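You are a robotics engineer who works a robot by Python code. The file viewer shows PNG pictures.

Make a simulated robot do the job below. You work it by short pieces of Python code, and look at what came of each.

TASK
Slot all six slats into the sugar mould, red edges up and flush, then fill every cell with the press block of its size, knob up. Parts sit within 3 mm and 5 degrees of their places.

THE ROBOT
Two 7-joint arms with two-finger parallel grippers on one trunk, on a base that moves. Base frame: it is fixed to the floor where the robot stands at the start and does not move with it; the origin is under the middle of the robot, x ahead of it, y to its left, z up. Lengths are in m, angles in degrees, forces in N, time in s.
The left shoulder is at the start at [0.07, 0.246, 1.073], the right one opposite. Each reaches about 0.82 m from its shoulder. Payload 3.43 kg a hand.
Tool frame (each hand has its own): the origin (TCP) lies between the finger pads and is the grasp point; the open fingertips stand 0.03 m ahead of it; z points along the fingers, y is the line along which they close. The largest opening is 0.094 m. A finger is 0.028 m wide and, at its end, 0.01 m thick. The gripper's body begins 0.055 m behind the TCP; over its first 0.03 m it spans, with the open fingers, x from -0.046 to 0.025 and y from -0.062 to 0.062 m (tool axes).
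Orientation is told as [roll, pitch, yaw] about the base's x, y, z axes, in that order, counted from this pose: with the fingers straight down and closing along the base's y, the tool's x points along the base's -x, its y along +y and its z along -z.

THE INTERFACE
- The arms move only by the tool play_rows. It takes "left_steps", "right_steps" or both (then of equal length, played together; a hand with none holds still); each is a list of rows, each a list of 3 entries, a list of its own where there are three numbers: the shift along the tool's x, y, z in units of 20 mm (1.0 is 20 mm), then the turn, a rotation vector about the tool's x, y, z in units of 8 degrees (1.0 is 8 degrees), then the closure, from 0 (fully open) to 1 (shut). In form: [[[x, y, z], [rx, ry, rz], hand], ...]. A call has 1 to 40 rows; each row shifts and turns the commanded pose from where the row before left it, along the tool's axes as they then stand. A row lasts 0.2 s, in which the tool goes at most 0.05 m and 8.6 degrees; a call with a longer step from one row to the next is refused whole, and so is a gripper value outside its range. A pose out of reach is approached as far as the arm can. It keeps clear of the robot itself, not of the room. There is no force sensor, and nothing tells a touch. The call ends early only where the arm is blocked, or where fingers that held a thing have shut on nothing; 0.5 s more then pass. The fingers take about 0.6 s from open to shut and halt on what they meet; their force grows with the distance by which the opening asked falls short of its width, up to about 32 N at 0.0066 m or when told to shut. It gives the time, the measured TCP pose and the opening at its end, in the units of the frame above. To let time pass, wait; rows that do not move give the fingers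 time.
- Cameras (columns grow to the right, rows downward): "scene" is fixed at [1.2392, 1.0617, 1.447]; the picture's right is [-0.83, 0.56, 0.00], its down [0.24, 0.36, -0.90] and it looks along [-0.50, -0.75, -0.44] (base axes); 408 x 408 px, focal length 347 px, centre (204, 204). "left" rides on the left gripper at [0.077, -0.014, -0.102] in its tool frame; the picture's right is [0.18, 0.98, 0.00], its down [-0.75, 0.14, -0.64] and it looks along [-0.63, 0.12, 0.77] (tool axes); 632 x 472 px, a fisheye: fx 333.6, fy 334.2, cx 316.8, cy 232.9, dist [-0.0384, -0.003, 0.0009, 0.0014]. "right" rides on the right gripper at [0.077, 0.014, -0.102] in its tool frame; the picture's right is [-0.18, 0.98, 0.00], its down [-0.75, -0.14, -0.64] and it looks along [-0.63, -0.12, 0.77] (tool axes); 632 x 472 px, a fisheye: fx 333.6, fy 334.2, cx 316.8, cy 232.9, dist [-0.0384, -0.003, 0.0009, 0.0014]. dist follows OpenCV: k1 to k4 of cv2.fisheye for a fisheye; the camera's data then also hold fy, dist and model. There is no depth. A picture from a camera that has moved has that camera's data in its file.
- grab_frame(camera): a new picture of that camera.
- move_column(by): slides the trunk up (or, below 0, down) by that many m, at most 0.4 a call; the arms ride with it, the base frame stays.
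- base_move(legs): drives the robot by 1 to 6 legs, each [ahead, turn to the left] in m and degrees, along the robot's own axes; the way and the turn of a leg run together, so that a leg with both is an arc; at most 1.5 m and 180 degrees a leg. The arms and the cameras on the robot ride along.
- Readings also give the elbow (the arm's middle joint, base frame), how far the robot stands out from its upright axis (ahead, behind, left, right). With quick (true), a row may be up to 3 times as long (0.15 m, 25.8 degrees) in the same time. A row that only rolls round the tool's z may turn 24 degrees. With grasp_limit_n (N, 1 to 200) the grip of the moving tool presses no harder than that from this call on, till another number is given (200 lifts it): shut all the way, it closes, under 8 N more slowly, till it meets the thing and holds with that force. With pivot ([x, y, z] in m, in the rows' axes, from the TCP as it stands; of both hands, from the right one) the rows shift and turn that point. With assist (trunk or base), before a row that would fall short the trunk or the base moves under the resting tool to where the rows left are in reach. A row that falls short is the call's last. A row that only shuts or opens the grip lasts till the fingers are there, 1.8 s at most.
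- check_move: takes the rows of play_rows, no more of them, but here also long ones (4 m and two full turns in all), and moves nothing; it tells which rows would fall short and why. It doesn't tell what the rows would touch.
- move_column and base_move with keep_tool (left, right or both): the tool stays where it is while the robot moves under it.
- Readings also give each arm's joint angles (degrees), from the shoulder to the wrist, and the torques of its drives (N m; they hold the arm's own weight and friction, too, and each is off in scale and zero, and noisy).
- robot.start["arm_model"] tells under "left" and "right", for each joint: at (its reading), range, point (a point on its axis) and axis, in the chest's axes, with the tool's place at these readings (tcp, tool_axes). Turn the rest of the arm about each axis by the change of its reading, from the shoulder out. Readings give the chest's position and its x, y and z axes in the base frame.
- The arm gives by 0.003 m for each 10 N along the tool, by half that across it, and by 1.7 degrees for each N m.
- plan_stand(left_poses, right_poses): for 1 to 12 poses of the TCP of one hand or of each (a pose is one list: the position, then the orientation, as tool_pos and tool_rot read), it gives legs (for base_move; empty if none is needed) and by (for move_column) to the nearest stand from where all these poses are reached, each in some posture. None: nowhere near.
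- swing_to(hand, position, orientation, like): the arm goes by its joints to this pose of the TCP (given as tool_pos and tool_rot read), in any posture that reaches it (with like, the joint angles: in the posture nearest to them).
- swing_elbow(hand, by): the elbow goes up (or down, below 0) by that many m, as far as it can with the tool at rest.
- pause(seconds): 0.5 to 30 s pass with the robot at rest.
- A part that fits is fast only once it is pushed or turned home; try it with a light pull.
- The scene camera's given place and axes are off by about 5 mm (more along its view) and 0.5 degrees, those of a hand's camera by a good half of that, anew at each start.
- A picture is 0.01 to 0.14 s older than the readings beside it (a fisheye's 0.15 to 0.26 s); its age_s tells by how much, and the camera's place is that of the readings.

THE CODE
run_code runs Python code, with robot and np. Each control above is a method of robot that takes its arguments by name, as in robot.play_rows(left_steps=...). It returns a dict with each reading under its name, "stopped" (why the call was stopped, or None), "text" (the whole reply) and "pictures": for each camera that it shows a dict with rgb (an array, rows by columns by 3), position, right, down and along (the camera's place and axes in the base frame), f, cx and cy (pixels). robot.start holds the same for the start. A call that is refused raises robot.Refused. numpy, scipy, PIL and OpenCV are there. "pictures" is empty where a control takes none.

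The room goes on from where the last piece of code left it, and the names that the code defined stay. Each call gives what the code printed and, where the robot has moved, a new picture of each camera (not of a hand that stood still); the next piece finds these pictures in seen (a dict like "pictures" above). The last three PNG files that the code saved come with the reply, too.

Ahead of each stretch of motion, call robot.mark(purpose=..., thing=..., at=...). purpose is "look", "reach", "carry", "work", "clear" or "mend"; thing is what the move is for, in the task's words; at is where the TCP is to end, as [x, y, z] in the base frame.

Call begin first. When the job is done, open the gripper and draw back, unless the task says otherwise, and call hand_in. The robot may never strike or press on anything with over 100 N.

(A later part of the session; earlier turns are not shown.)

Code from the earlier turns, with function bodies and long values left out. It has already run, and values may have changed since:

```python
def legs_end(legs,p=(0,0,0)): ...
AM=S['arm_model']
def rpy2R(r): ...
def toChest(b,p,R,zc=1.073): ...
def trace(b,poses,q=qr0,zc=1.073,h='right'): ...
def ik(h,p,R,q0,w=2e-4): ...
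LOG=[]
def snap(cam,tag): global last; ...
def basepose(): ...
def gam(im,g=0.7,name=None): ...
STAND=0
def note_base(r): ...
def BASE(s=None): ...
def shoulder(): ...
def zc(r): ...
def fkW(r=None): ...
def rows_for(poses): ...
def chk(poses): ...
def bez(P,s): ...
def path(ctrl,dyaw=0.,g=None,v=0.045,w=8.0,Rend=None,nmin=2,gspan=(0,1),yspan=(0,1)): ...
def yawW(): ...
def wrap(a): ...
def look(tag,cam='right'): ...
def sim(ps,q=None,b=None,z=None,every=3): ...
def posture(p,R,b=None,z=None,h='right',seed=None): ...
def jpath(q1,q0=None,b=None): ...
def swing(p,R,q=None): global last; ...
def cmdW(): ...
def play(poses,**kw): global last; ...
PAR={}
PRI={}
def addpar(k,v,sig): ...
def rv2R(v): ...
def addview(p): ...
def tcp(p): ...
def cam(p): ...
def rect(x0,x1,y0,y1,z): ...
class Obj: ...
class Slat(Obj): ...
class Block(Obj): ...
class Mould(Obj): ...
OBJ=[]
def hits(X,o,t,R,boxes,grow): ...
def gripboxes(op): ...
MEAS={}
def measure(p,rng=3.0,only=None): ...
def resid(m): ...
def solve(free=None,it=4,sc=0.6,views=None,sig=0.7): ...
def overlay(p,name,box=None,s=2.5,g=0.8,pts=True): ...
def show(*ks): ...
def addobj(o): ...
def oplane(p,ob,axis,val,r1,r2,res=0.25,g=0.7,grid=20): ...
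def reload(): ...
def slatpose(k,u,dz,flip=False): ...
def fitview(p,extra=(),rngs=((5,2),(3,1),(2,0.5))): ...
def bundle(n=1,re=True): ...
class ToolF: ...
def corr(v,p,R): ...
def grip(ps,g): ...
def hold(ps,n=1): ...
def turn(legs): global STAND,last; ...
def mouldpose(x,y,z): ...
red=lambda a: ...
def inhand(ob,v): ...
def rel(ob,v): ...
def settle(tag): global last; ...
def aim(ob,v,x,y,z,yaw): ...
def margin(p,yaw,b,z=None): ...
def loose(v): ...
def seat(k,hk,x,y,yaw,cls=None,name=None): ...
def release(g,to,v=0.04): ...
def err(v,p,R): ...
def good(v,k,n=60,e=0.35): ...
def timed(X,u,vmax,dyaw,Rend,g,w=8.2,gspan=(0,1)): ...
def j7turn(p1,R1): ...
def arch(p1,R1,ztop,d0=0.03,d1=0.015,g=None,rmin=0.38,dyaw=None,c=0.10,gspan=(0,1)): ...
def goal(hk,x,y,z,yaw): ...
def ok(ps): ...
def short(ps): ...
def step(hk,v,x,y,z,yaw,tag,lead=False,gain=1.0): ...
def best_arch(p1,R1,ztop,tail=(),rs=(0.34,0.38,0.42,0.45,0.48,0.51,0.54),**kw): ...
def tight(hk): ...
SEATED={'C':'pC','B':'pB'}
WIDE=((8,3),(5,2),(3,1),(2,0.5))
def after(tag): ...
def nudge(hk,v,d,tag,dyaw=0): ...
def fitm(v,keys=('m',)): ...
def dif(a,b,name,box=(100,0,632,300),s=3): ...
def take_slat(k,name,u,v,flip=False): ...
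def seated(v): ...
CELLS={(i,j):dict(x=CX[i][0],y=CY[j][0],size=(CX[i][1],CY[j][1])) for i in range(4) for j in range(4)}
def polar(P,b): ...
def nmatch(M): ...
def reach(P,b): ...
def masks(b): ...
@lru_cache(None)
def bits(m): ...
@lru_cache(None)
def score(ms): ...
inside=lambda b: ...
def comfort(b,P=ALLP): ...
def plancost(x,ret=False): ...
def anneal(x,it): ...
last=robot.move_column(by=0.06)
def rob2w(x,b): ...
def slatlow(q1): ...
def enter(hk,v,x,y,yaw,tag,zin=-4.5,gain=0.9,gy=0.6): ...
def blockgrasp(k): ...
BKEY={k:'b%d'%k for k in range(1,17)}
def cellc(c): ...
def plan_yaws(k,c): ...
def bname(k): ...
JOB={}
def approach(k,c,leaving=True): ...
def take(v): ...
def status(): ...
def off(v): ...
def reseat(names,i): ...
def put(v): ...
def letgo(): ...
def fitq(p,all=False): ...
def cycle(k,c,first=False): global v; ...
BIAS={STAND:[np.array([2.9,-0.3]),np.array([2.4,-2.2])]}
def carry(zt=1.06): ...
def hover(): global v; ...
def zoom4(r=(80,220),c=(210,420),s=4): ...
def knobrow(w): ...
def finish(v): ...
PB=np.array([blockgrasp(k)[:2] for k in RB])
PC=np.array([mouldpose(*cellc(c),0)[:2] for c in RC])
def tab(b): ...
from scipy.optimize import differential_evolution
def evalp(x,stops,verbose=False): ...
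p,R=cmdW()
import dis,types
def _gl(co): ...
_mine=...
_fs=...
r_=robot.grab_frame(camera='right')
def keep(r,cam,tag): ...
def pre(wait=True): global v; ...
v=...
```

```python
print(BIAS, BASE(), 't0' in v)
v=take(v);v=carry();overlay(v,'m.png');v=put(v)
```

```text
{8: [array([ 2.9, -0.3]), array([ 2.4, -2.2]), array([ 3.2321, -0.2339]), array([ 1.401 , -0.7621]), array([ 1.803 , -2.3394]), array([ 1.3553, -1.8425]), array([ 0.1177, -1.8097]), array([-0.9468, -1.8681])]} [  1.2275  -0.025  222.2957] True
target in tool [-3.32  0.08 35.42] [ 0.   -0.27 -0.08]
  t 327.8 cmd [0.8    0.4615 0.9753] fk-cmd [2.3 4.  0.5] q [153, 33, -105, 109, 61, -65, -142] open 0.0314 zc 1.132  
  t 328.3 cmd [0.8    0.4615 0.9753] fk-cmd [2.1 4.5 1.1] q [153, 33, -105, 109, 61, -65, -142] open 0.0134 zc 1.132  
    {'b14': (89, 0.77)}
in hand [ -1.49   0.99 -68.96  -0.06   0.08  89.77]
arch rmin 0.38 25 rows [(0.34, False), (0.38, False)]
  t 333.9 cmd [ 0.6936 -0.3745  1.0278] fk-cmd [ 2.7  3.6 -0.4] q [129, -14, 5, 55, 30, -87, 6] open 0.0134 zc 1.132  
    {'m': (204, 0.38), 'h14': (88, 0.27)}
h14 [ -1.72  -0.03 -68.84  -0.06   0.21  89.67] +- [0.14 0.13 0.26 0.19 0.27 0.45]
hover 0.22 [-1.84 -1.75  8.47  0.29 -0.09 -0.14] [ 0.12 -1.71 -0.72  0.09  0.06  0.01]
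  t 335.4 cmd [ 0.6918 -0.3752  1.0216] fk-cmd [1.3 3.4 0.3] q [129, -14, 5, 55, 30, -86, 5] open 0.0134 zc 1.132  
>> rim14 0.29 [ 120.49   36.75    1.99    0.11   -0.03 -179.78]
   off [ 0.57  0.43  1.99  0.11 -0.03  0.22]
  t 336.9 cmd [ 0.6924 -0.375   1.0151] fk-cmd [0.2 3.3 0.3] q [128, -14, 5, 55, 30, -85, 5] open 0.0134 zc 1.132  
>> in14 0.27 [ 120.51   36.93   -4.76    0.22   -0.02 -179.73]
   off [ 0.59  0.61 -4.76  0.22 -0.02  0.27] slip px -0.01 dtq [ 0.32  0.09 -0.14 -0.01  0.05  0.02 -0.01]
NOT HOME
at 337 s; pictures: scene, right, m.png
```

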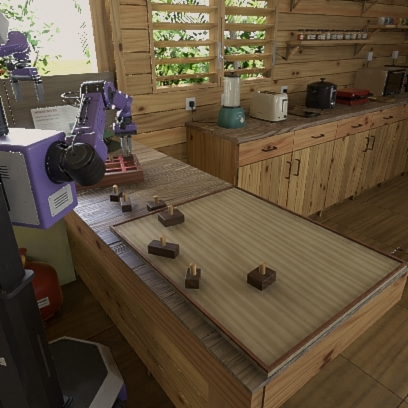

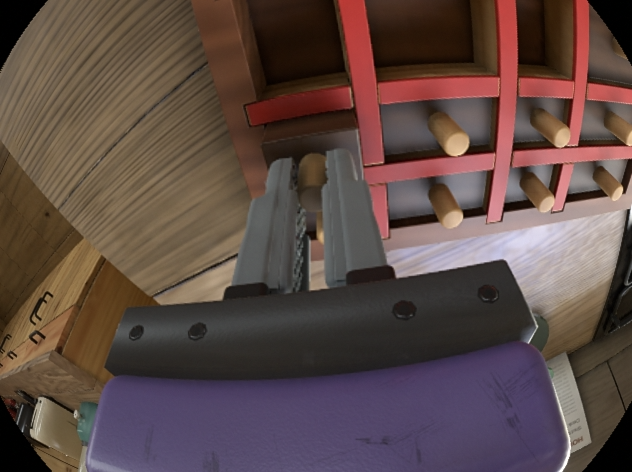

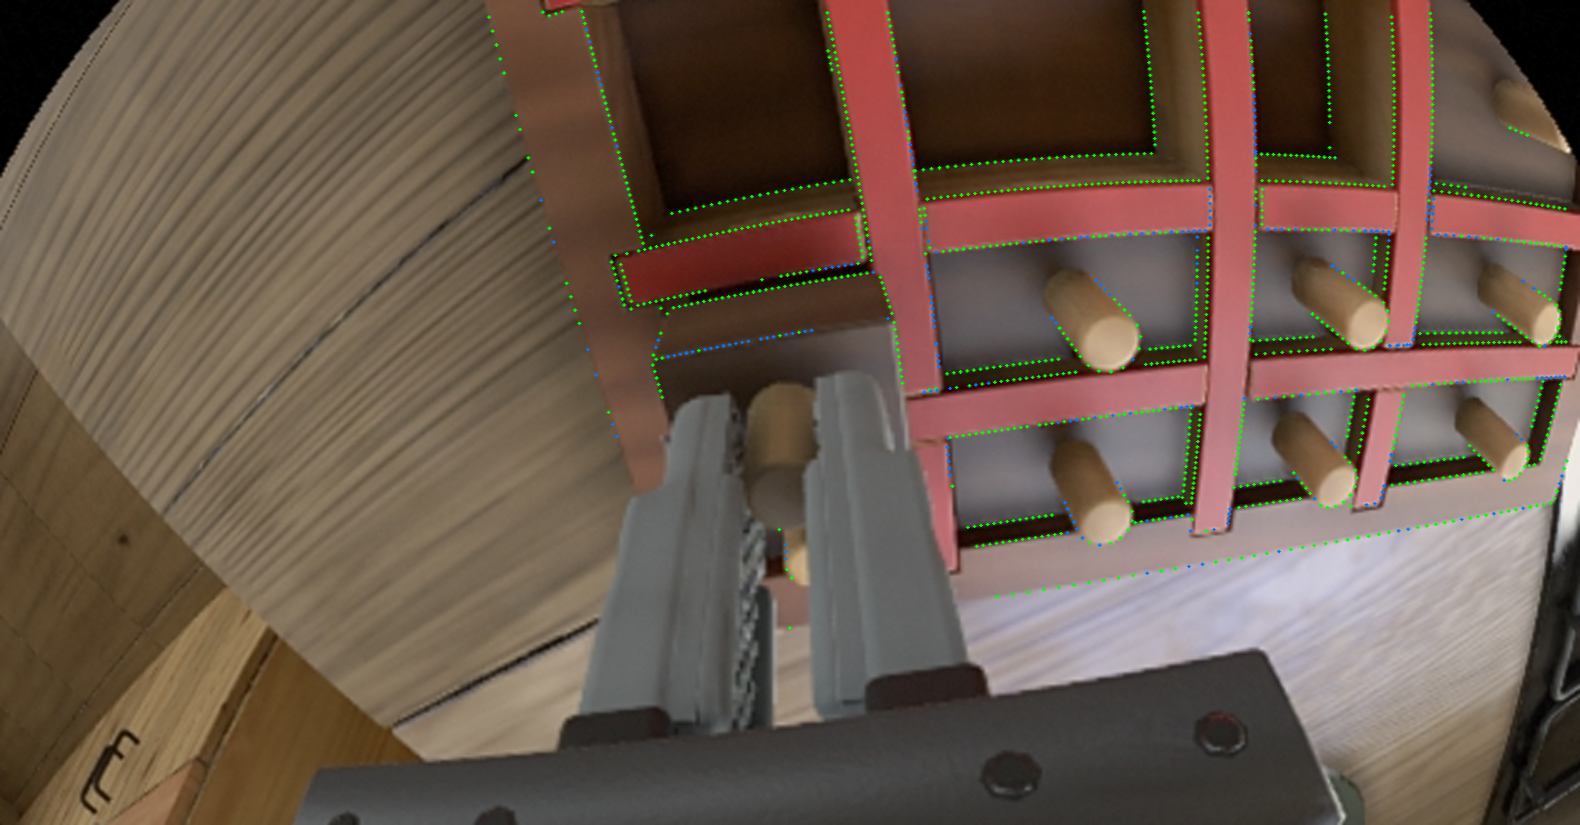

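```python
def finish(v):
    k,c,hk,cy=JOB['k'],JOB['c'],JOB['hk'],JOB['cy'];x,y=cellc(c);o=off(v);JOB['home']=False
    w0=[w for w in LOG if w['tag']=='rim%d'%k][-1];sl=knobrow(v)-knobrow(w0);dt=np.array(v['tq'])-w0['tq'];print('   off',o.round(2),'slip px',round(sl,2),'dtq',dt.round(2))
    if o[2]<-2.5 and np.abs(o[3:5]).max()<1.0 and (good(v,hk,20,0.6) or (abs(sl)<0.5 and abs(dt[3])<0.8)):
        v=step(hk,v,x,y,-36.0,cy,'home%d'%k,gain=0.6);o=off(v);print('   off',o.round(2),'dtq',(np.array(v['tq'])-w0['tq']).round(2));fitq(v)
        JOB['home']=bool(o[2]<-33.3 and np.abs(o[:2]).max()<2)
    print('HOME' if JOB['home'] else 'NOT HOME');return v
fitq(v);v=finish(v)
if JOB['home']: cycle(16,(3,1))
```

```text
{'m': (149, 0.41), 'h14': (56, 0.84)}
   off [ 0.59  0.61 -4.76  0.22 -0.02  0.27] slip px -0.01 dtq [ 0.32  0.09 -0.14 -0.01  0.05  0.02 -0.01]
  t 338.6 cmd [ 0.6929 -0.3745  0.9838] fk-cmd [-0.1  3.2  0.7] q [126, -12, 7, 57, 25, -80, 5] open 0.0134 zc 1.132  
>> home14 0.27 [120.51  36.15 -34.97   0.19   0.   179.74]
   off [  0.59  -0.17 -34.97   0.19   0.    -0.26] dtq [ 0.07 -0.38  0.37  0.29  0.01 -0.02  0.02]
    {'m': (129, 0.34), 'h14': (12, 0.22)}
HOME
  t 339.7 cmd [ 0.6929 -0.3745  0.9838] fk-cmd [ 0.7  3.  -0.4] q [126, -12, 7, 57, 25, -80, 5] open 0.0326 zc 1.132  
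block 16 cell (3, 1) turn -64 then 64, j7 -48 3
arch rmin 0.38 25 rows [(0.34, False), (0.38, False)]
  t 345.2 cmd [0.742  0.5735 1.0107] fk-cmd [2.3 3.4 0.4] q [152, 53, -114, 72, 74, -88, -69] open 0.0326 zc 1.132  
pre 0.26 [-0.01 -0.02  0.09] [-1.33 -1.07  0.53 -0.02  0.03 -0.01]
    {'b16': (161, 0.45)}
target in tool [ 1.19  1.36 34.81] [-0.09  0.01  0.01]
  t 347.0 cmd [0.7435 0.5723 0.9759] fk-cmd [2.  2.9 1. ] q [151, 55, -110, 74, 73, -83, -72] open 0.0326 zc 1.132  
  t 347.5 cmd [0.7435 0.5723 0.9759] fk-cmd [1.5 2.9 0.8] q [151, 55, -110, 74, 73, -83, -72] open 0.0138 zc 1.132  
    {'b16': (101, 0.61)}
in hand [   0.08   -0.25  -70.73    0.04    0.04 -179.93]
arch rmin 0.38 25 rows [(0.34, False), (0.38, False)]
  t 353.6 cmd [ 0.7086 -0.3162  1.0296] fk-cmd [-0.9  2.2 -2.6] q [142, -12, 4, 76, 29, -76, -2] open 0.0138 zc 1.132  
    {'m': (128, 0.24), 'h16': (103, 0.59)}
h16 [  -0.09   -0.08  -70.39   -0.      0.25 -179.75] +- [0.13 0.16 0.27 0.19 0.26 0.41]
hover 0.21 [ 2.5   2.59  6.88 -0.21 -0.41  0.3 ] [-0.26 -2.04  0.56  0.02  0.05 -0.03]
  t 355.0 cmd [ 0.7118 -0.3142  1.0249] fk-cmd [ 0.5  2.4 -0.1] q [143, -12, 6, 78, 26, -74, -2] open 0.0138 zc 1.132  
>> rim16 0.24 [119.39 -24.97   3.63   0.47  -0.21 -89.85]
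   off [-0.55 -0.8   3.63  0.47 -0.21  0.15]
  t 356.5 cmd [ 0.7112 -0.3146  1.0168] fk-cmd [ 1.8  3.3 -0.7] q [142, -12, 6, 79, 26, -73, -2] open 0.0138 zc 1.132  
>> in16 0.24 [119.27 -25.22  -4.68   0.51  -0.39 -89.87]
   off [-0.67 -1.05 -4.68  0.51 -0.39  0.13] slip px 0.19 dtq [ 0.71 -0.2  -0.23  0.12  0.04 -0.03  0.02]
  t 358.2 cmd [ 0.7101 -0.3145  0.9855] fk-cmd [ 1.3  3.1 -0.4] q [139, -12, 6, 80, 25, -68, -4] open 0.0138 zc 1.132  
>> home16 0.26 [120.1  -24.49 -35.61   0.02  -0.12 -90.35]
   off [  0.16  -0.32 -35.61   0.02  -0.12  -0.35] dtq [ 0.72 -0.35  0.21  0.68 -0.04  0.04  0.01]
    {'m': (147, 0.21), 'h16': (20, 0.23)}
HOME
at 359 s; pictures: scene, right, m.png
```

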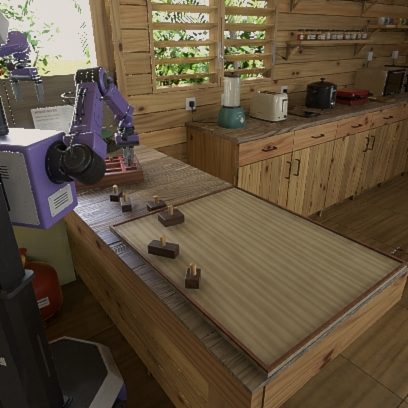

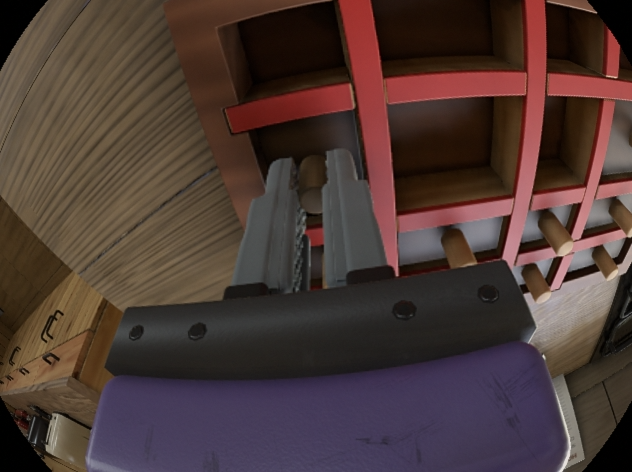

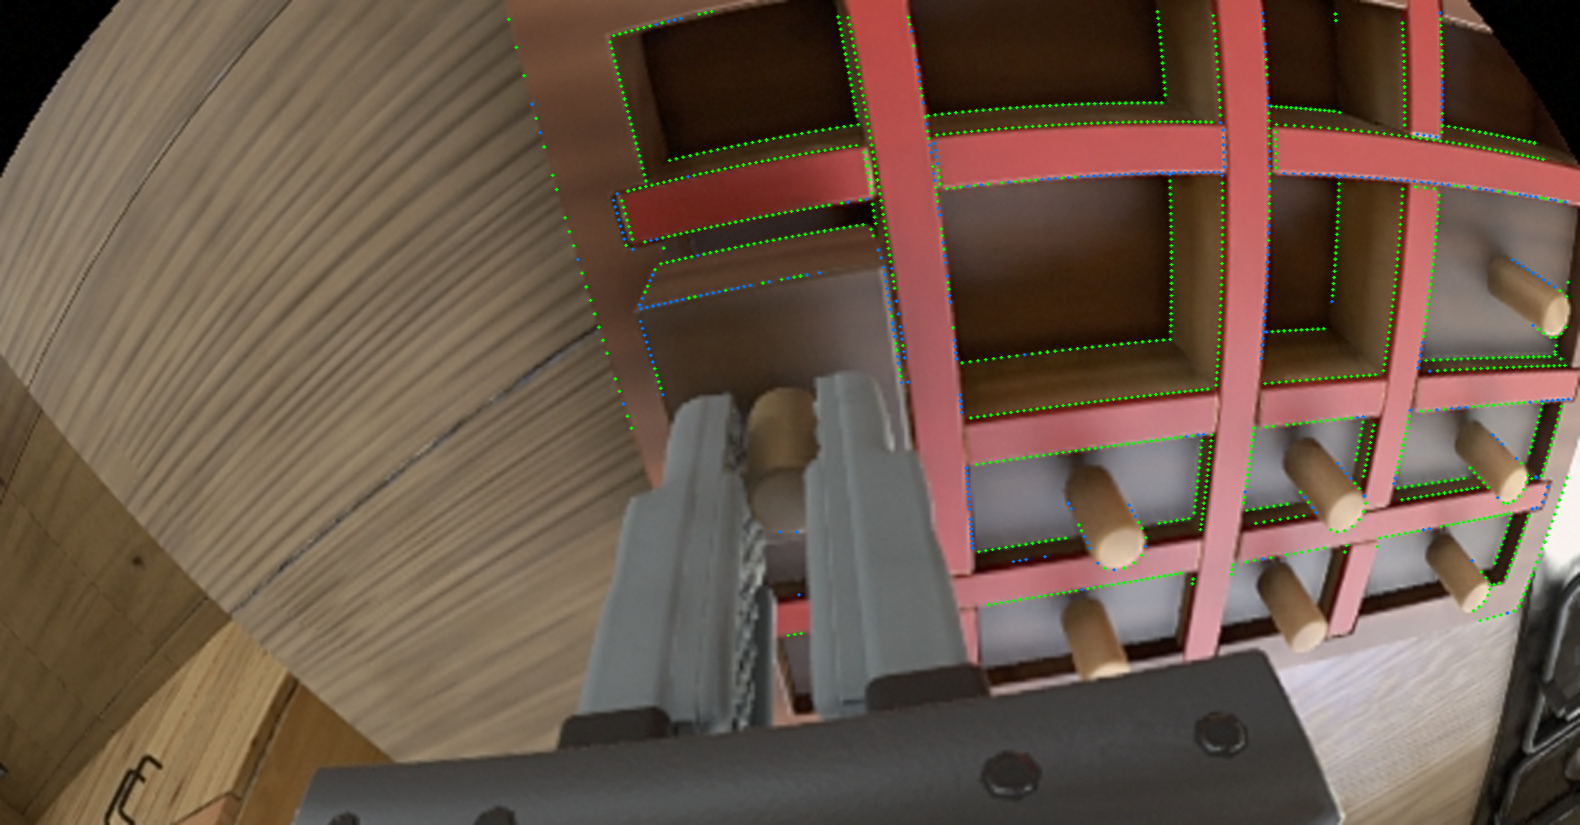

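```python
print(AM['right']['range'])
def hover():
    global v
    k,hk=JOB['k'],JOB['hk'];PRI[hk][1][:]=[0.4,0.3,0.3,0.2,0.3,1.5]
    reseat('CBEFDA',len(LOG));v=settle('hover%d'%k);fitview(v,(),WIDE);MEAS.pop((v['i'],hk),None)
    e=fitview(v,[hk]+list(SEATED.values())+[o.key for o in OBJ if o.kind=='mould' and isinstance(o,Block)],((2,0.7),(2,0.5),(2,0.5)))
    fitq(v);show(hk);print('hover',round(e,2),off(v).round(2),PAR['v%d'%v['i']].round(2))
    assert good(v,'m',60,0.5) and good(v,hk,25,0.75) and np.abs(PAR['v%d'%v['i']][:3]).max()<5 and abs(PAR[hk][0]-PRI[hk][0][0])<1.0;return v
def plan_yaws(k,c):
    s=shoulder();az=lambda x:np.degrees(np.arctan2(x[1]-s[1],x[0]-s[0]))%360;p,R=cmdW();y0=yawW();j0=last['right_joint angles'][6]
    by=PAR[BKEY[k]][2];sz=CELLS[c]['size'];cy=0 if sz[0]>=sz[1] else 90;d0=(PAR['m'][2]+cy-by+90)%180-90;best=[]
    gp=blockgrasp(k);cp=mouldpose(CELLS[c]['x'],CELLS[c]['y'],0);a0=(by-y0+45)%90-45
    rr,aa=polar(gp,BASE());ex=-32*np.interp(rr[0],[0.45,0.6],[1,0])*np.interp(aa[0],[-80,-20],[1,0])
    for a in a0+90*np.arange(-3,4):
        for d in(d0,d0-180,d0+180):
            j1=j0+az(gp)-az(p)-a;j2=j1+az(cp)-az(gp)-d;j1+=ex
            best.append((0.6*(abs(a)+abs(d))+0.4*(abs(j1-j0)+abs(j2-j1))+3*max(0,abs(j1)-120)+3*max(0,abs(j2+15)-105),a,d,j1,j2))
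    _,a,d,j1,j2=min(best);print('block',k,'cell',c,'turn %.0f then %.0f, j7 %.0f %.0f'%(a,d,j1,j2));return a,d,round((y0+a-by)/90)*90,round(wrap(by+d-PAR['m'][2])/90)*90
cycle(15,(3,0))
```

```text
[[-66.0, 170.0], [-23.0, 147.0], [-147.0, 147.0], [2.0, 144.0], [-164.0, 164.0], [-164.0, 164.0], [-172.0, 172.0]]
  t 359.2 cmd [ 0.7101 -0.3145  0.9855] fk-cmd [ 1.4  3.2 -0. ] q [139, -12, 6, 80, 25, -68, -4] open 0.0315 zc 1.132  
block 15 cell (3, 0) turn -113 then 113, j7 -49 -7
arch rmin 0.38 25 rows [(0.34, False), (0.38, False)]
  t 364.8 cmd [0.8837 0.4825 1.0107] fk-cmd [1.1 3.1 1.6] q [153, 34, -120, 112, 66, -73, -46] open 0.0315 zc 1.132  
pre 0.29 [0.11 0.09 0.11] [-1.55 -1.22 -0.63 -0.01  0.02  0.  ]
    {'b15': (120, 0.23)}
target in tool [ 2.35 -0.16 36.18] [-0.07  0.04 -0.09]
  t 366.5 cmd [0.8856 0.4811 0.9745] fk-cmd [0.6 2.9 1.1] q [154, 37, -117, 113, 67, -67, -50] open 0.0315 zc 1.132  
  t 367.3 cmd [0.8856 0.4811 0.9745] fk-cmd [0.2 3.2 1.2] q [154, 37, -117, 113, 67, -67, -51] open 0.0136 zc 1.132  
    {'b15': (93, 0.28)}
in hand [ -0.63  -0.14 -67.97   0.11   0.05 -90.29]
arch rmin 0.38 25 rows [(0.34, False), (0.38, False)]
  t 372.8 cmd [ 0.7265 -0.258   1.0268] fk-cmd [1.5 4.  2.3] q [153, -10, 5, 95, 26, -68, -9] open 0.0136 zc 1.132  
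    {'m': (359, 0.21), 'h15': (83, 0.32)}
h15 [ -0.86  -0.01 -67.9    0.1    0.22 -89.9 ] +- [0.14 0.14 0.26 0.19 0.25 0.44]
hover 0.2 [ 0.26 -1.61 10.23 -0.08 -0.02  0.62] [-1.1  -1.52  0.01 -0.04  0.03 -0.12]
  t 374.1 cmd [ 0.7264 -0.2594  1.0188] fk-cmd [0.9 3.5 1.1] q [152, -10, 5, 94, 26, -66, -9] open 0.0136 zc 1.132  
>> rim15 0.22 [120.47 -83.7    0.98  -0.18  -0.03   0.04]
   off [ 0.42  0.37  0.98 -0.18 -0.03  0.04]
  t 375.6 cmd [ 0.7268 -0.2592  1.0133] fk-cmd [1.7 3.1 0.2] q [151, -10, 5, 95, 26, -65, -9] open 0.0136 zc 1.132  
>> in15 0.23 [119.64 -84.1   -5.01  -0.18  -0.05   0.04]
   off [-0.42 -0.02 -5.01 -0.18 -0.05  0.04] slip px 0.04 dtq [ 0.38  0.47 -0.1   0.12  0.04  0.    0.03]
  t 377.3 cmd [ 0.7265 -0.2589  0.9823] fk-cmd [1.1 2.  0.4] q [148, -11, 4, 96, 25, -60, -11] open 0.0136 zc 1.132  
>> home15 0.31 [119.72 -83.   -35.53  -0.24  -0.05   0.01]
   off [ -0.34   1.07 -35.53  -0.24  -0.05   0.01] dtq [-0.59 -0.04  0.32  0.97  0.13  0.13  0.  ]
    {'m': (306, 0.24)}
HOME
at 378 s; pictures: scene, right, m.png
```

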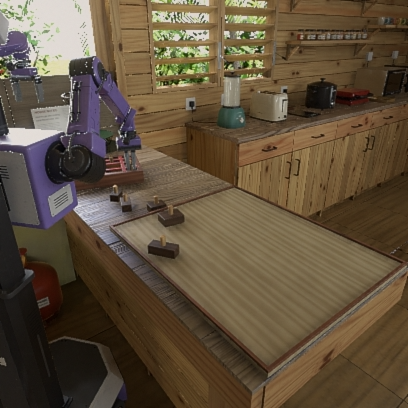

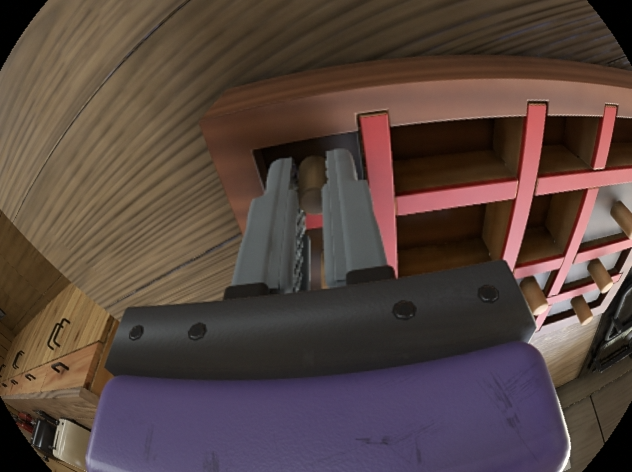

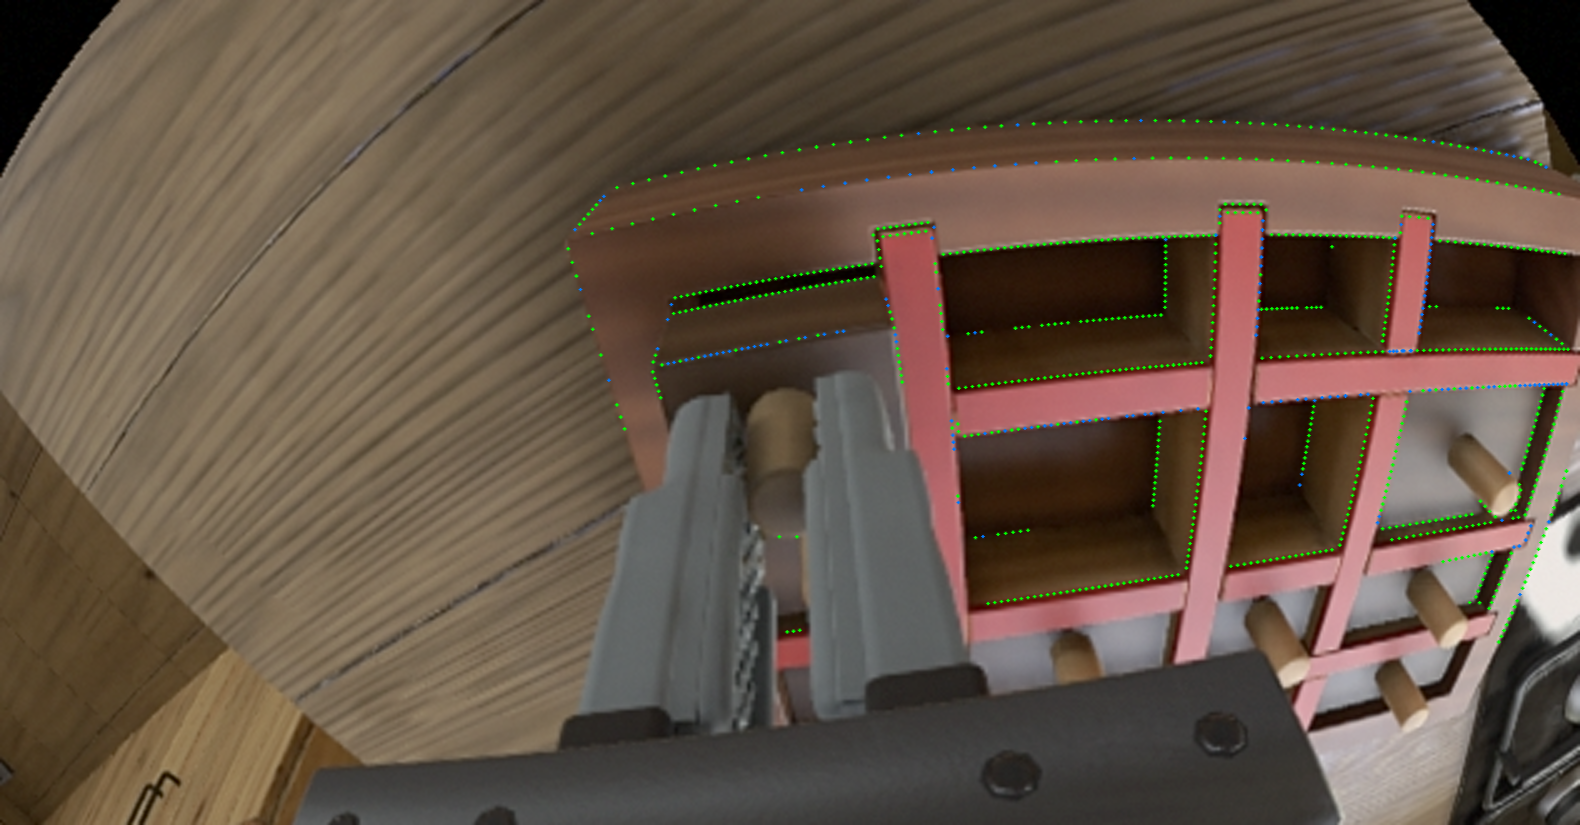

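```python
b00=BASE()
def _ev(x,vb=False):
    s2=legs_end([x[:2]],b00);s3=legs_end([x[2:]],s2)
    c2=np.r_[comfort(s2,PB[[0,1]]),comfort(s2,PC[[1,2]])];c3=np.r_[comfort(s3,PB[[2,3,4]]),comfort(s3,PC[[4,5,0]])]
    if vb: print(np.round(x,3));tab(s2);tab(s3)
    return -min(c2.min(),c3.min())-0.3*(c2.min()+c3.min())+100*max(0,max(s2[0],s3[0])-1.365)
r_=differential_evolution(_ev,[(-0.2,-0.1),(-8,14),(-0.05,0.05),(10,34)],seed=0,maxiter=80,polish=False);_ev(r_.x,True)
r_=differential_evolution(_ev,[(-0.2,-0.1),(-8,14),(-0.0001,0.0001),(10,34)],seed=0,maxiter=80,polish=False);_ev(r_.x,True)
```

```text
[-0.173  7.73  -0.038 25.969]
[  1.347   0.099 230.028]
   3:0.41/1(3.3) 4:0.35/-9(1.7) 5:0.38/-26(1.4) 10:0.34/-45(0.6) 13:0.26/-78(-0.8) 14:0.41/-90(3.7) 15:0.36/-101(2.5) 16:0.52/-95(2.2)
   00:0.55/22(0.7) 10:0.56/14(1.4) 20:0.58/7(1.4) 30:0.60/0(0.2) 11:0.62/15(-0.5) 21:0.63/8(-1.2) 31:0.66/2(-2.3) 32:0.71/4(-4.8)
[  1.364   0.133 255.997]
   3:0.35/-33(0.3) 4:0.30/-46(-0.8) 5:0.35/-64(1.8) 10:0.34/-84(1.7) 13:0.30/-118(0.6) 14:0.46/-124(-0.2) 15:0.42/-134(-1.2) 16:0.58/-127(-2.5)
   00:0.47/-7(4.1) 10:0.49/-16(5.0) 20:0.51/-24(4.5) 30:0.54/-31(3.1) 11:0.54/-14(2.8) 21:0.56/-22(1.9) 31:0.59/-28(0.6) 32:0.65/-26(-1.8)
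[-0.175  9.141  0.    21.049]
[  1.347   0.103 231.438]
   3:0.41/-0(3.4) 4:0.35/-10(1.6) 5:0.37/-28(1.2) 10:0.34/-46(0.6) 13:0.26/-80(-0.8) 14:0.41/-92(3.5) 15:0.36/-102(2.3) 16:0.52/-97(2.0)
   00:0.55/20(0.8) 10:0.56/12(1.6) 20:0.57/5(1.5) 30:0.60/-1(0.4) 11:0.61/13(-0.4) 21:0.63/7(-1.1) 31:0.65/1(-2.1) 32:0.71/3(-4.7)
[  1.347   0.103 252.487]
   3:0.33/-29(-0.4) 4:0.28/-43(-1.6) 5:0.33/-62(1.1) 10:0.32/-84(1.2) 13:0.30/-119(0.5) 14:0.46/-123(-0.1) 15:0.43/-133(-1.1) 16:0.58/-125(-2.4)
   00:0.45/-2(3.6) 10:0.47/-12(4.6) 20:0.49/-20(5.4) 30:0.52/-27(4.1) 11:0.52/-10(3.8) 21:0.54/-17(2.9) 31:0.57/-24(1.6) 32:0.63/-22(-0.8)
at 378 s; pictures: none, as the robot has not moved
```

```python
letgo();p,R=cmdW();play(path([p+[0,0,0.05],p+[0,0.012,0.062]],v=0.035))
robot.mark(purpose='reach',thing=bname(3),at=blockgrasp(3).tolist())
turn([[-0.172,7.5]]);print(last['stopped']);tab(BASE())
assert not last['stopped']
cycle(3,(1,0),first=True)
```

```text
t 378.4 cmd [ 0.7265 -0.2589  0.9823] fk-cmd [ 1.1  2.4 -0.4] q [148, -11, 4, 96, 24, -60, -11] open 0.0323 zc 1.132  
  t 379.8 cmd [ 0.7265 -0.2469  1.0443] fk-cmd [ 1.   2.9 -0.3] q [156, -8, 5, 96, 26, -69, -8] open 0.0323 zc 1.132  
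base [  1.3435   0.0993 229.9449]
  t 381.9 cmd [ 0.8764 -0.1873  1.0443] fk-cmd [ 0.7  3.3 -1.3] q [156, -8, 5, 96, 26, -69, -8] open 0.0323 zc 1.131  
None
[  1.344   0.099 229.945]
   3:0.41/1(3.3) 4:0.35/-8(1.6) 5:0.37/-26(1.4) 10:0.34/-45(0.4) 13:0.26/-78(-0.9) 14:0.40/-90(3.7) 15:0.36/-101(2.5) 16:0.52/-95(2.2)
   00:0.55/22(0.6) 10:0.56/14(1.4) 20:0.57/7(1.5) 30:0.60/0(0.3) 11:0.62/15(-0.4) 21:0.63/9(-1.2) 31:0.66/3(-2.2) 32:0.71/4(-4.8)
block 3 cell (1, 0) turn -34 then -63, j7 19 94
arch rmin 0.38 7 rows [(0.34, False), (0.38, False)]
  t 384.0 cmd [ 0.853  -0.1166  0.9987] fk-cmd [-0.1  5.1 -1.6] q [157, -10, -5, 109, 30, -58, 8] open 0.0323 zc 1.131  
pre 0.21 [-0.06  0.19 -0.15] [ 0.36 -0.66 -0.29  0.01  0.02  0.  ]
    {'b3': (108, 0.42), 'm': (121, 0.2)}
target in tool [-3.05  0.8  32.96] [0.   0.11 0.54]
  t 385.5 cmd [ 0.8515 -0.1196  0.9657] fk-cmd [ 0.8  3.8 -1.4] q [152, -10, -5, 109, 30, -53, 7] open 0.0323 zc 1.131  
  t 386.0 cmd [ 0.8515 -0.1196  0.9657] fk-cmd [ 0.8  3.8 -1.4] q [152, -10, -5, 109, 30, -53, 7] open 0.0133 zc 1.131  
    {'b3': (66, 0.34), 'm': (51, 0.24)}
in hand [   0.26   -0.23  -69.24   -0.01   -0.37 -179.96]
arch rmin 0.38 13 rows [(0.34, False), (0.38, False)]
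  t 389.2 cmd [ 0.8648 -0.2966  1.0281] fk-cmd [2.3 2.7 0.1] q [134, -13, 6, 64, 29, -82, 101] open 0.0133 zc 1.131  
    {'m': (149, 0.23), 'h3': (76, 0.31)}
h3 [  -0.29    0.01  -69.23   -0.04   -0.24 -180.17] +- [0.15 0.18 0.28 0.19 0.25 0.5 ]
hover 0.2 [-3.74 -2.1   8.39  0.08  0.    0.03] [ 0.2  -1.26 -0.13  0.03 -0.03 -0.  ]
  t 390.6 cmd [ 0.861  -0.2974  1.0219] fk-cmd [ 1.6  3.6 -0.7] q [133, -13, 5, 63, 29, -82, 100] open 0.0133 zc 1.131  
>> rim3 0.23 [ -22.76  -84.2     2.34    0.13    0.06 -179.75]
   off [ 0.63 -0.34  2.34  0.13  0.06  0.25]
  t 392.1 cmd [ 0.8614 -0.2978  1.0151] fk-cmd [1.  2.7 0.3] q [133, -13, 5, 63, 29, -81, 100] open 0.0133 zc 1.131  
>> in3 0.23 [ -23.24  -83.79   -4.41    0.11    0.06 -179.7 ]
   off [ 0.14  0.07 -4.41  0.11  0.06  0.3 ] slip px 0.12 dtq [-0.76  0.09 -0.19 -0.18 -0.08 -0.08  0.  ]
  t 393.7 cmd [ 0.8615 -0.2976  0.9835] fk-cmd [1.2 2.5 1.2] q [130, -12, 7, 65, 24, -76, 100] open 0.0133 zc 1.131  
>> home3 0.23 [-23.16 -84.31 -34.46   0.03   0.05 179.77]
   off [  0.23  -0.44 -34.46   0.03   0.05  -0.23] dtq [-1.75 -0.16  0.4   0.78 -0.01 -0.07 -0.05]
    {'m': (138, 0.2), 'h3': (8, 0.94)}
HOME
at 394 s; pictures: scene, right, left, m.png
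```

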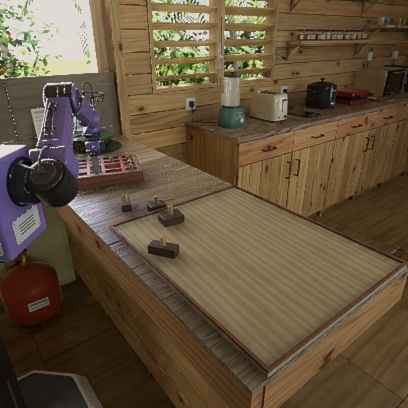

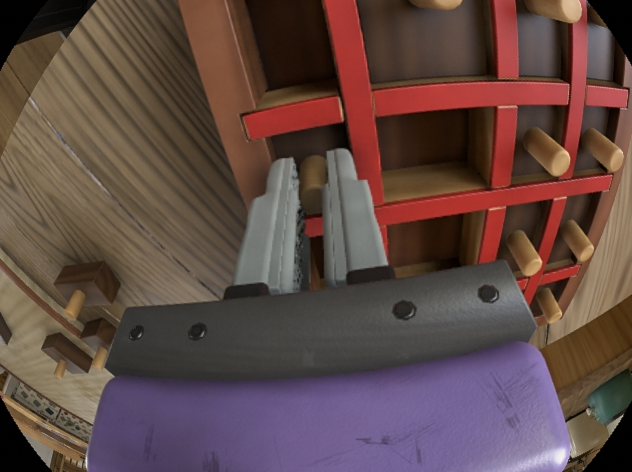

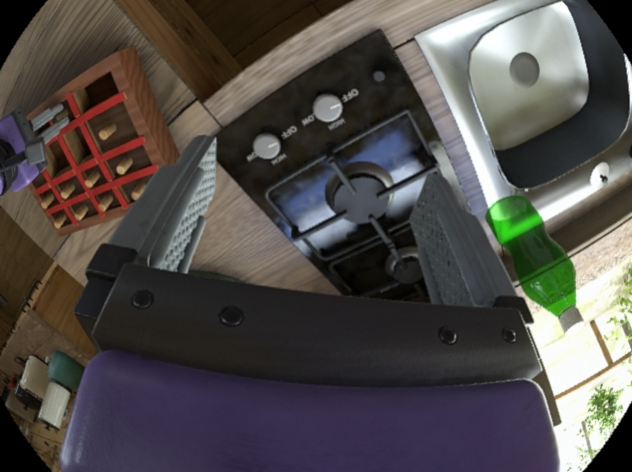

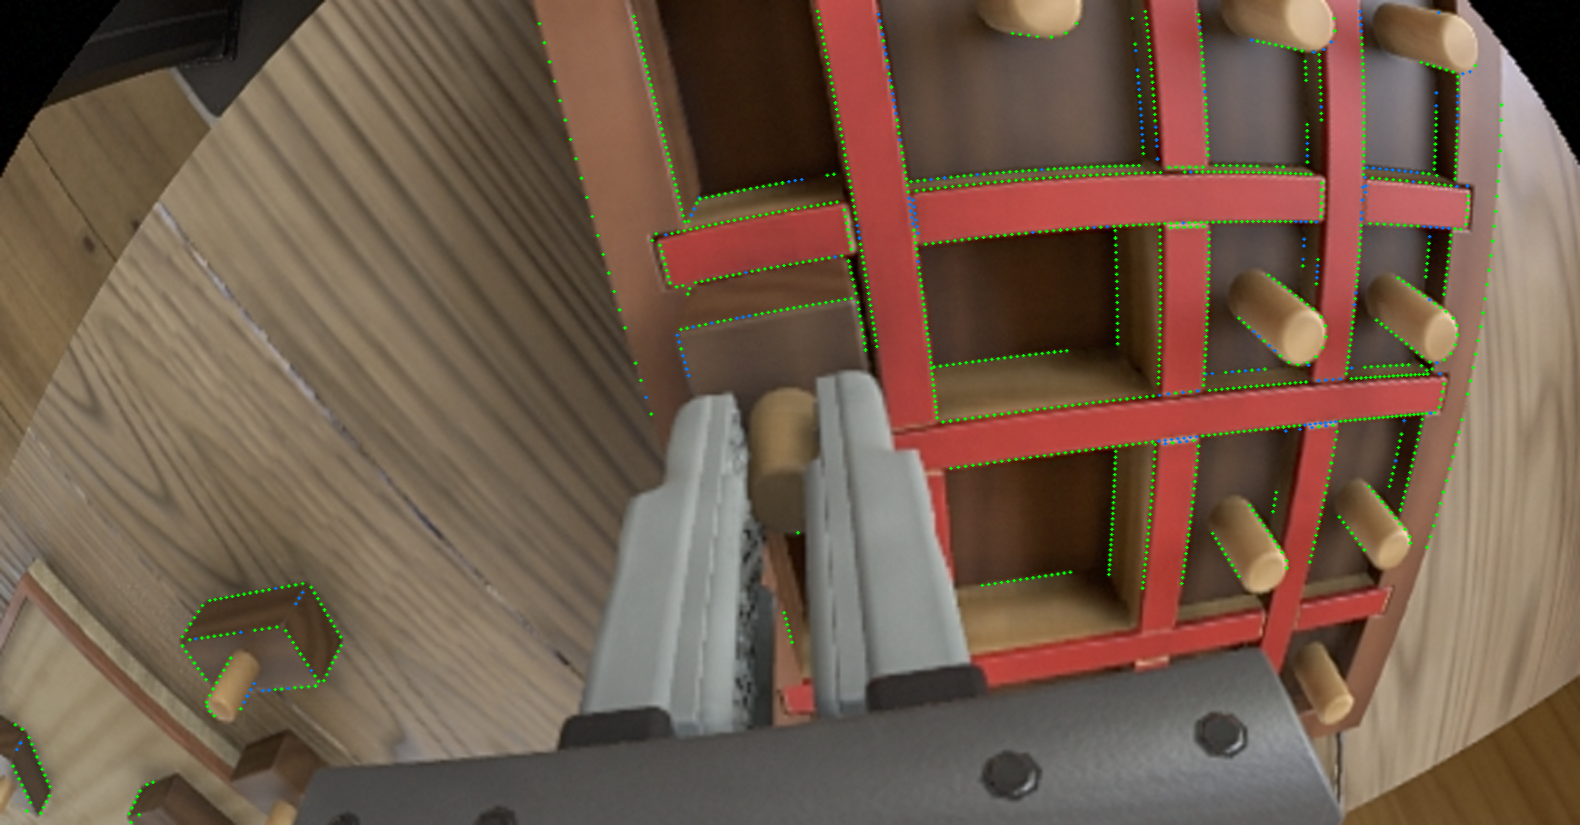

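```python
BIAS[STAND][-1]=BIAS[STAND][-1]*0.75
cycle(4,(2,0))
```

```text
t 395.0 cmd [ 0.8615 -0.2976  0.9835] fk-cmd [ 0.8  3.3 -0.9] q [130, -12, 7, 65, 24, -76, 100] open 0.0326 zc 1.131  
block 4 cell (2, 0) turn -1 then 92, j7 79 3
arch rmin 0.38 10 rows [(0.34, False), (0.38, False)]
  t 397.6 cmd [ 0.8503 -0.0273  0.9987] fk-cmd [1.3 5.1 0.6] q [167, -2, -10, 124, 19, -52, 68] open 0.0326 zc 1.131  
pre 0.27 [0.07 0.04 0.15] [-0.18 -0.82 -0.16  0.01 -0.04 -0.04]
    {'b4': (138, 0.33), 'm': (85, 0.21)}
target in tool [-0.8   4.32 35.04] [-0.34 -0.03  0.13]
  t 399.1 cmd [ 0.8483 -0.0311  0.9636] fk-cmd [2.  4.3 0.6] q [162, -1, -9, 124, 18, -45, 66] open 0.0326 zc 1.131  
  t 399.7 cmd [ 0.8483 -0.0311  0.9636] fk-cmd [1.6 3.9 1.1] q [162, -1, -9, 124, 18, -45, 66] open 0.0135 zc 1.131  
    {'b4': (137, 0.41), 'm': (56, 0.29)}
in hand [  0.69  -0.45 -69.42  -0.17   0.23 -89.79]
arch rmin 0.38 16 rows [(0.34, False), (0.38, False)]
  t 403.5 cmd [ 0.7931 -0.2769  1.0283] fk-cmd [ 0.6  3.7 -1.1] q [128, 1, 14, 56, 13, -87, 13] open 0.0135 zc 1.131  
    {'m': (512, 0.16), 'h4': (146, 0.33)}
h4 [  0.58  -0.04 -69.31  -0.14   0.45 -89.82] +- [0.13 0.1  0.23 0.19 0.25 0.27]
hover 0.21 [ 1.3  -0.89  8.05 -0.41 -0.17  0.06] [ 0.49 -1.01 -0.06 -0.04  0.04  0.05]
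  t 404.7 cmd [ 0.7939 -0.2774  1.0224] fk-cmd [1.1 2.5 0.5] q [128, 1, 14, 56, 13, -85, 13] open 0.0135 zc 1.131  
>> rim4 0.2 [ 47.8  -83.4    3.51   0.15   0.15   0.11]
   off [-0.47  0.4   3.51  0.15  0.15  0.11]
  t 406.4 cmd [ 0.7937 -0.277   1.0144] fk-cmd [ 0.9  3.4 -1.3] q [127, 1, 14, 58, 12, -84, 12] open 0.0135 zc 1.131  
>> in4 0.23 [ 48.08 -84.49  -6.07   0.09   0.14   0.01]
   off [-0.19 -0.69 -6.07  0.09  0.14  0.01] slip px 0.14 dtq [ 0.26 -0.12  0.19 -0.01 -0.04  0.02  0.05]
  t 408.2 cmd [ 0.7936 -0.2775  0.9845] fk-cmd [ 0.9  3.5 -0.1] q [125, 0, 13, 59, 11, -79, 10] open 0.0135 zc 1.131  
>> home4 0.23 [ 48.53 -83.97 -34.79   0.06  -0.01   0.06]
   off [  0.27  -0.16 -34.79   0.06  -0.01   0.06] dtq [-1.87 -0.57 -0.11  0.89  0.    0.09  0.02]
    {'m': (507, 0.17), 'h4': (34, 0.35)}
HOME
at 409 s; pictures: scene, right, m.png
```

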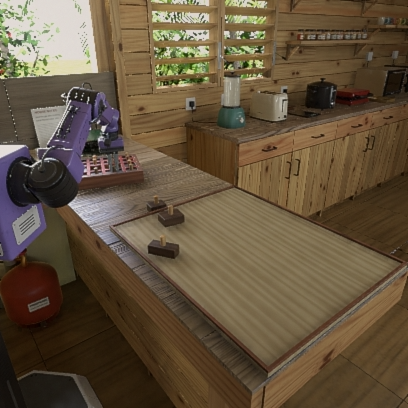

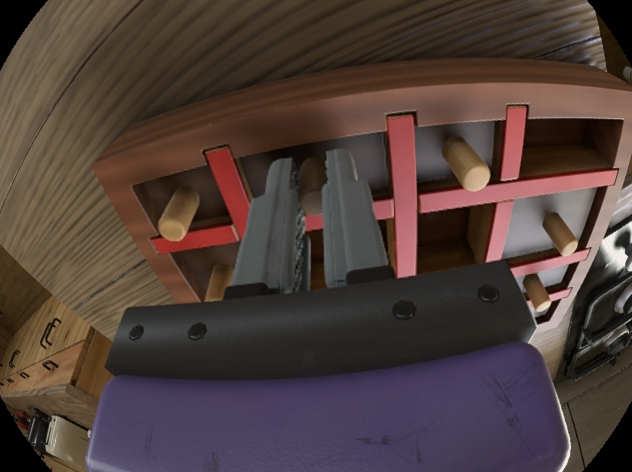

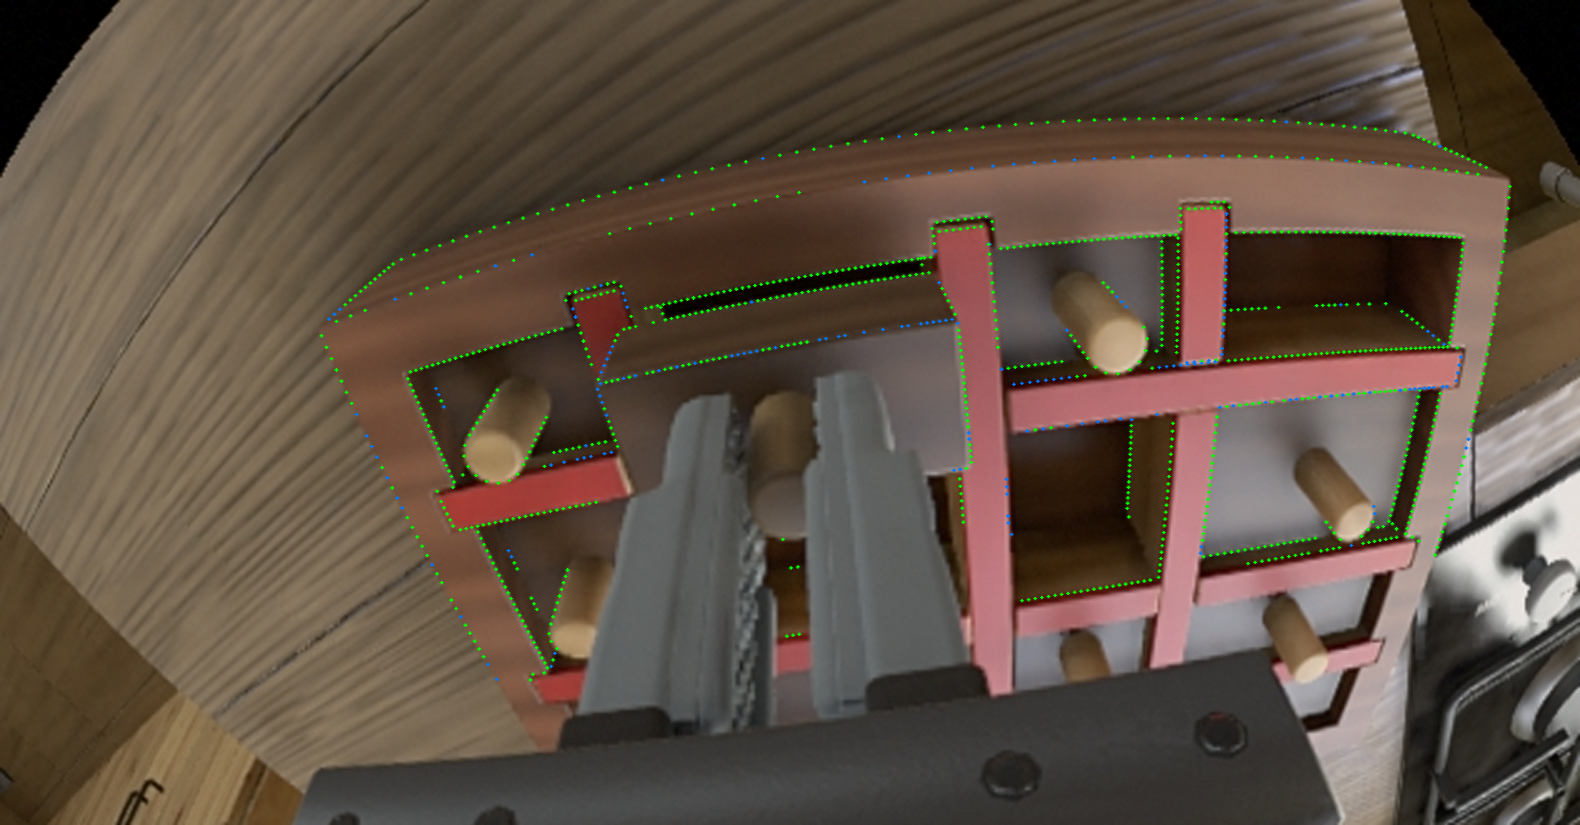

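```python
for leg in ([-0.038,26],[0,22.5],[-0.02,24],[-0.038,29]):
    b_=legs_end([leg],BASE());tab(b_)
    for k_ in (5,10,13):
        print('   ',k_,margin(blockgrasp(k_),PAR[BKEY[k_]][2]+180,b_),'|',margin(blockgrasp(k_)+[0,0,0.08],PAR[BKEY[k_]][2]+180,b_))
print(posture(blockgrasp(13),rpy2R([0,0,PAR[BKEY[13]][2]+180]),legs_end([[-0.038,26]],BASE()),None))
```

```text
[  1.361   0.133 255.945]
   3:0.35/-32(0.3) 4:0.30/-45(-0.8) 5:0.35/-64(1.7) 10:0.33/-84(1.6) 13:0.30/-118(0.5) 14:0.46/-124(-0.2) 15:0.42/-134(-1.2) 16:0.58/-127(-2.4)
   00:0.47/-6(4.0) 10:0.49/-16(5.0) 20:0.51/-23(4.5) 30:0.54/-31(3.1) 11:0.54/-14(2.9) 21:0.56/-21(2.0) 31:0.59/-28(0.7) 32:0.65/-25(-1.8)
    5 e 0.0 m 17(j1) r0.346 ez1.38 j7    1 | e 0.0 m 17(j1) r0.360 ez1.39 j7    7
    10 e 0.0 m 17(j1) r0.335 ez1.38 j7  -21 | e 0.0 m 17(j1) r0.353 ez1.39 j7  -12
    13 e 0.0 m 10(j4) r0.301 ez1.37 j7  -12 | e 0.0 m 14(j4) r0.320 ez1.39 j7    2
[  1.344   0.1   252.445]
   3:0.32/-29(-0.6) 4:0.27/-43(-1.7) 5:0.33/-63(1.0) 10:0.32/-84(1.2) 13:0.30/-119(0.4) 14:0.46/-124(-0.2) 15:0.43/-134(-1.2) 16:0.58/-126(-2.4)
   00:0.45/-2(3.6) 10:0.46/-11(4.5) 20:0.48/-20(5.4) 30:0.51/-27(4.3) 11:0.52/-10(3.9) 21:0.54/-17(3.1) 31:0.57/-24(1.8) 32:0.62/-22(-0.7)
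    5 e 0.0 m 15(j4) r0.326 ez1.38 j7   -4 | e 0.0 m 16(j2) r0.341 ez1.39 j7    4
    10 e 0.0 m 14(j4) r0.322 ez1.38 j7  -26 | e 0.0 m 17(j1) r0.340 ez1.39 j7  -17
    13 e 0.0 m 10(j4) r0.302 ez1.37 j7  -17 | e 0.0 m 14(j4) r0.321 ez1.39 j7   -3
[  1.353   0.117 253.945]
   3:0.34/-30(-0.2) 4:0.29/-43(-1.3) 5:0.34/-63(1.4) 10:0.33/-83(1.4) 13:0.30/-118(0.4) 14:0.46/-123(-0.1) 15:0.42/-134(-1.2) 16:0.58/-126(-2.3)
   00:0.46/-4(3.8) 10:0.48/-13(4.7) 20:0.50/-21(5.0) 30:0.53/-29(3.6) 11:0.53/-12(3.3) 21:0.55/-19(2.4) 31:0.58/-26(1.2) 32:0.64/-23(-1.3)
    5 e 0.0 m 17(j1) r0.337 ez1.38 j7   -1 | e 0.0 m 17(j1) r0.352 ez1.39 j7    6
    10 e 0.0 m 16(j4) r0.329 ez1.38 j7  -23 | e 0.0 m 17(j1) r0.346 ez1.39 j7  -14
    13 e 0.0 m 10(j4) r0.300 ez1.37 j7  -14 | e 0.0 m 14(j4) r0.320 ez1.39 j7   -0
[  1.36    0.134 258.945]
   3:0.34/-37(0.2) 4:0.29/-50(-0.8) 5:0.34/-69(1.9) 10:0.34/-89(1.7) 13:0.31/-123(0.0) 14:0.47/-128(-0.8) 15:0.43/-138(-1.7) 16:0.59/-131(-3.1)
   00:0.46/-10(4.4) 10:0.47/-19(5.3) 20:0.50/-27(5.0) 30:0.53/-35(3.6) 11:0.53/-18(3.4) 21:0.55/-25(2.4) 31:0.58/-32(1.1) 32:0.64/-29(-1.3)
    5 e 0.0 m 17(j1) r0.344 ez1.38 j7   -2 | e 0.0 m 17(j1) r0.358 ez1.39 j7    5
    10 e 0.0 m 17(j1) r0.337 ez1.37 j7  -24 | e 0.0 m 17(j1) r0.355 ez1.39 j7  -15
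    13 e 0.0 m 12(j4) r0.310 ez1.36 j7  -14 | e 0.0 m 16(j1) r0.329 ez1.38 j7   -1
(array([ 154.2364,   23.6789, -119.1177,  133.9989,   62.3466,  -57.94  ,  -11.9527]), np.float64(1.5347039390727575e-05))
at 409 s; pictures: none, as the robot has not moved
```

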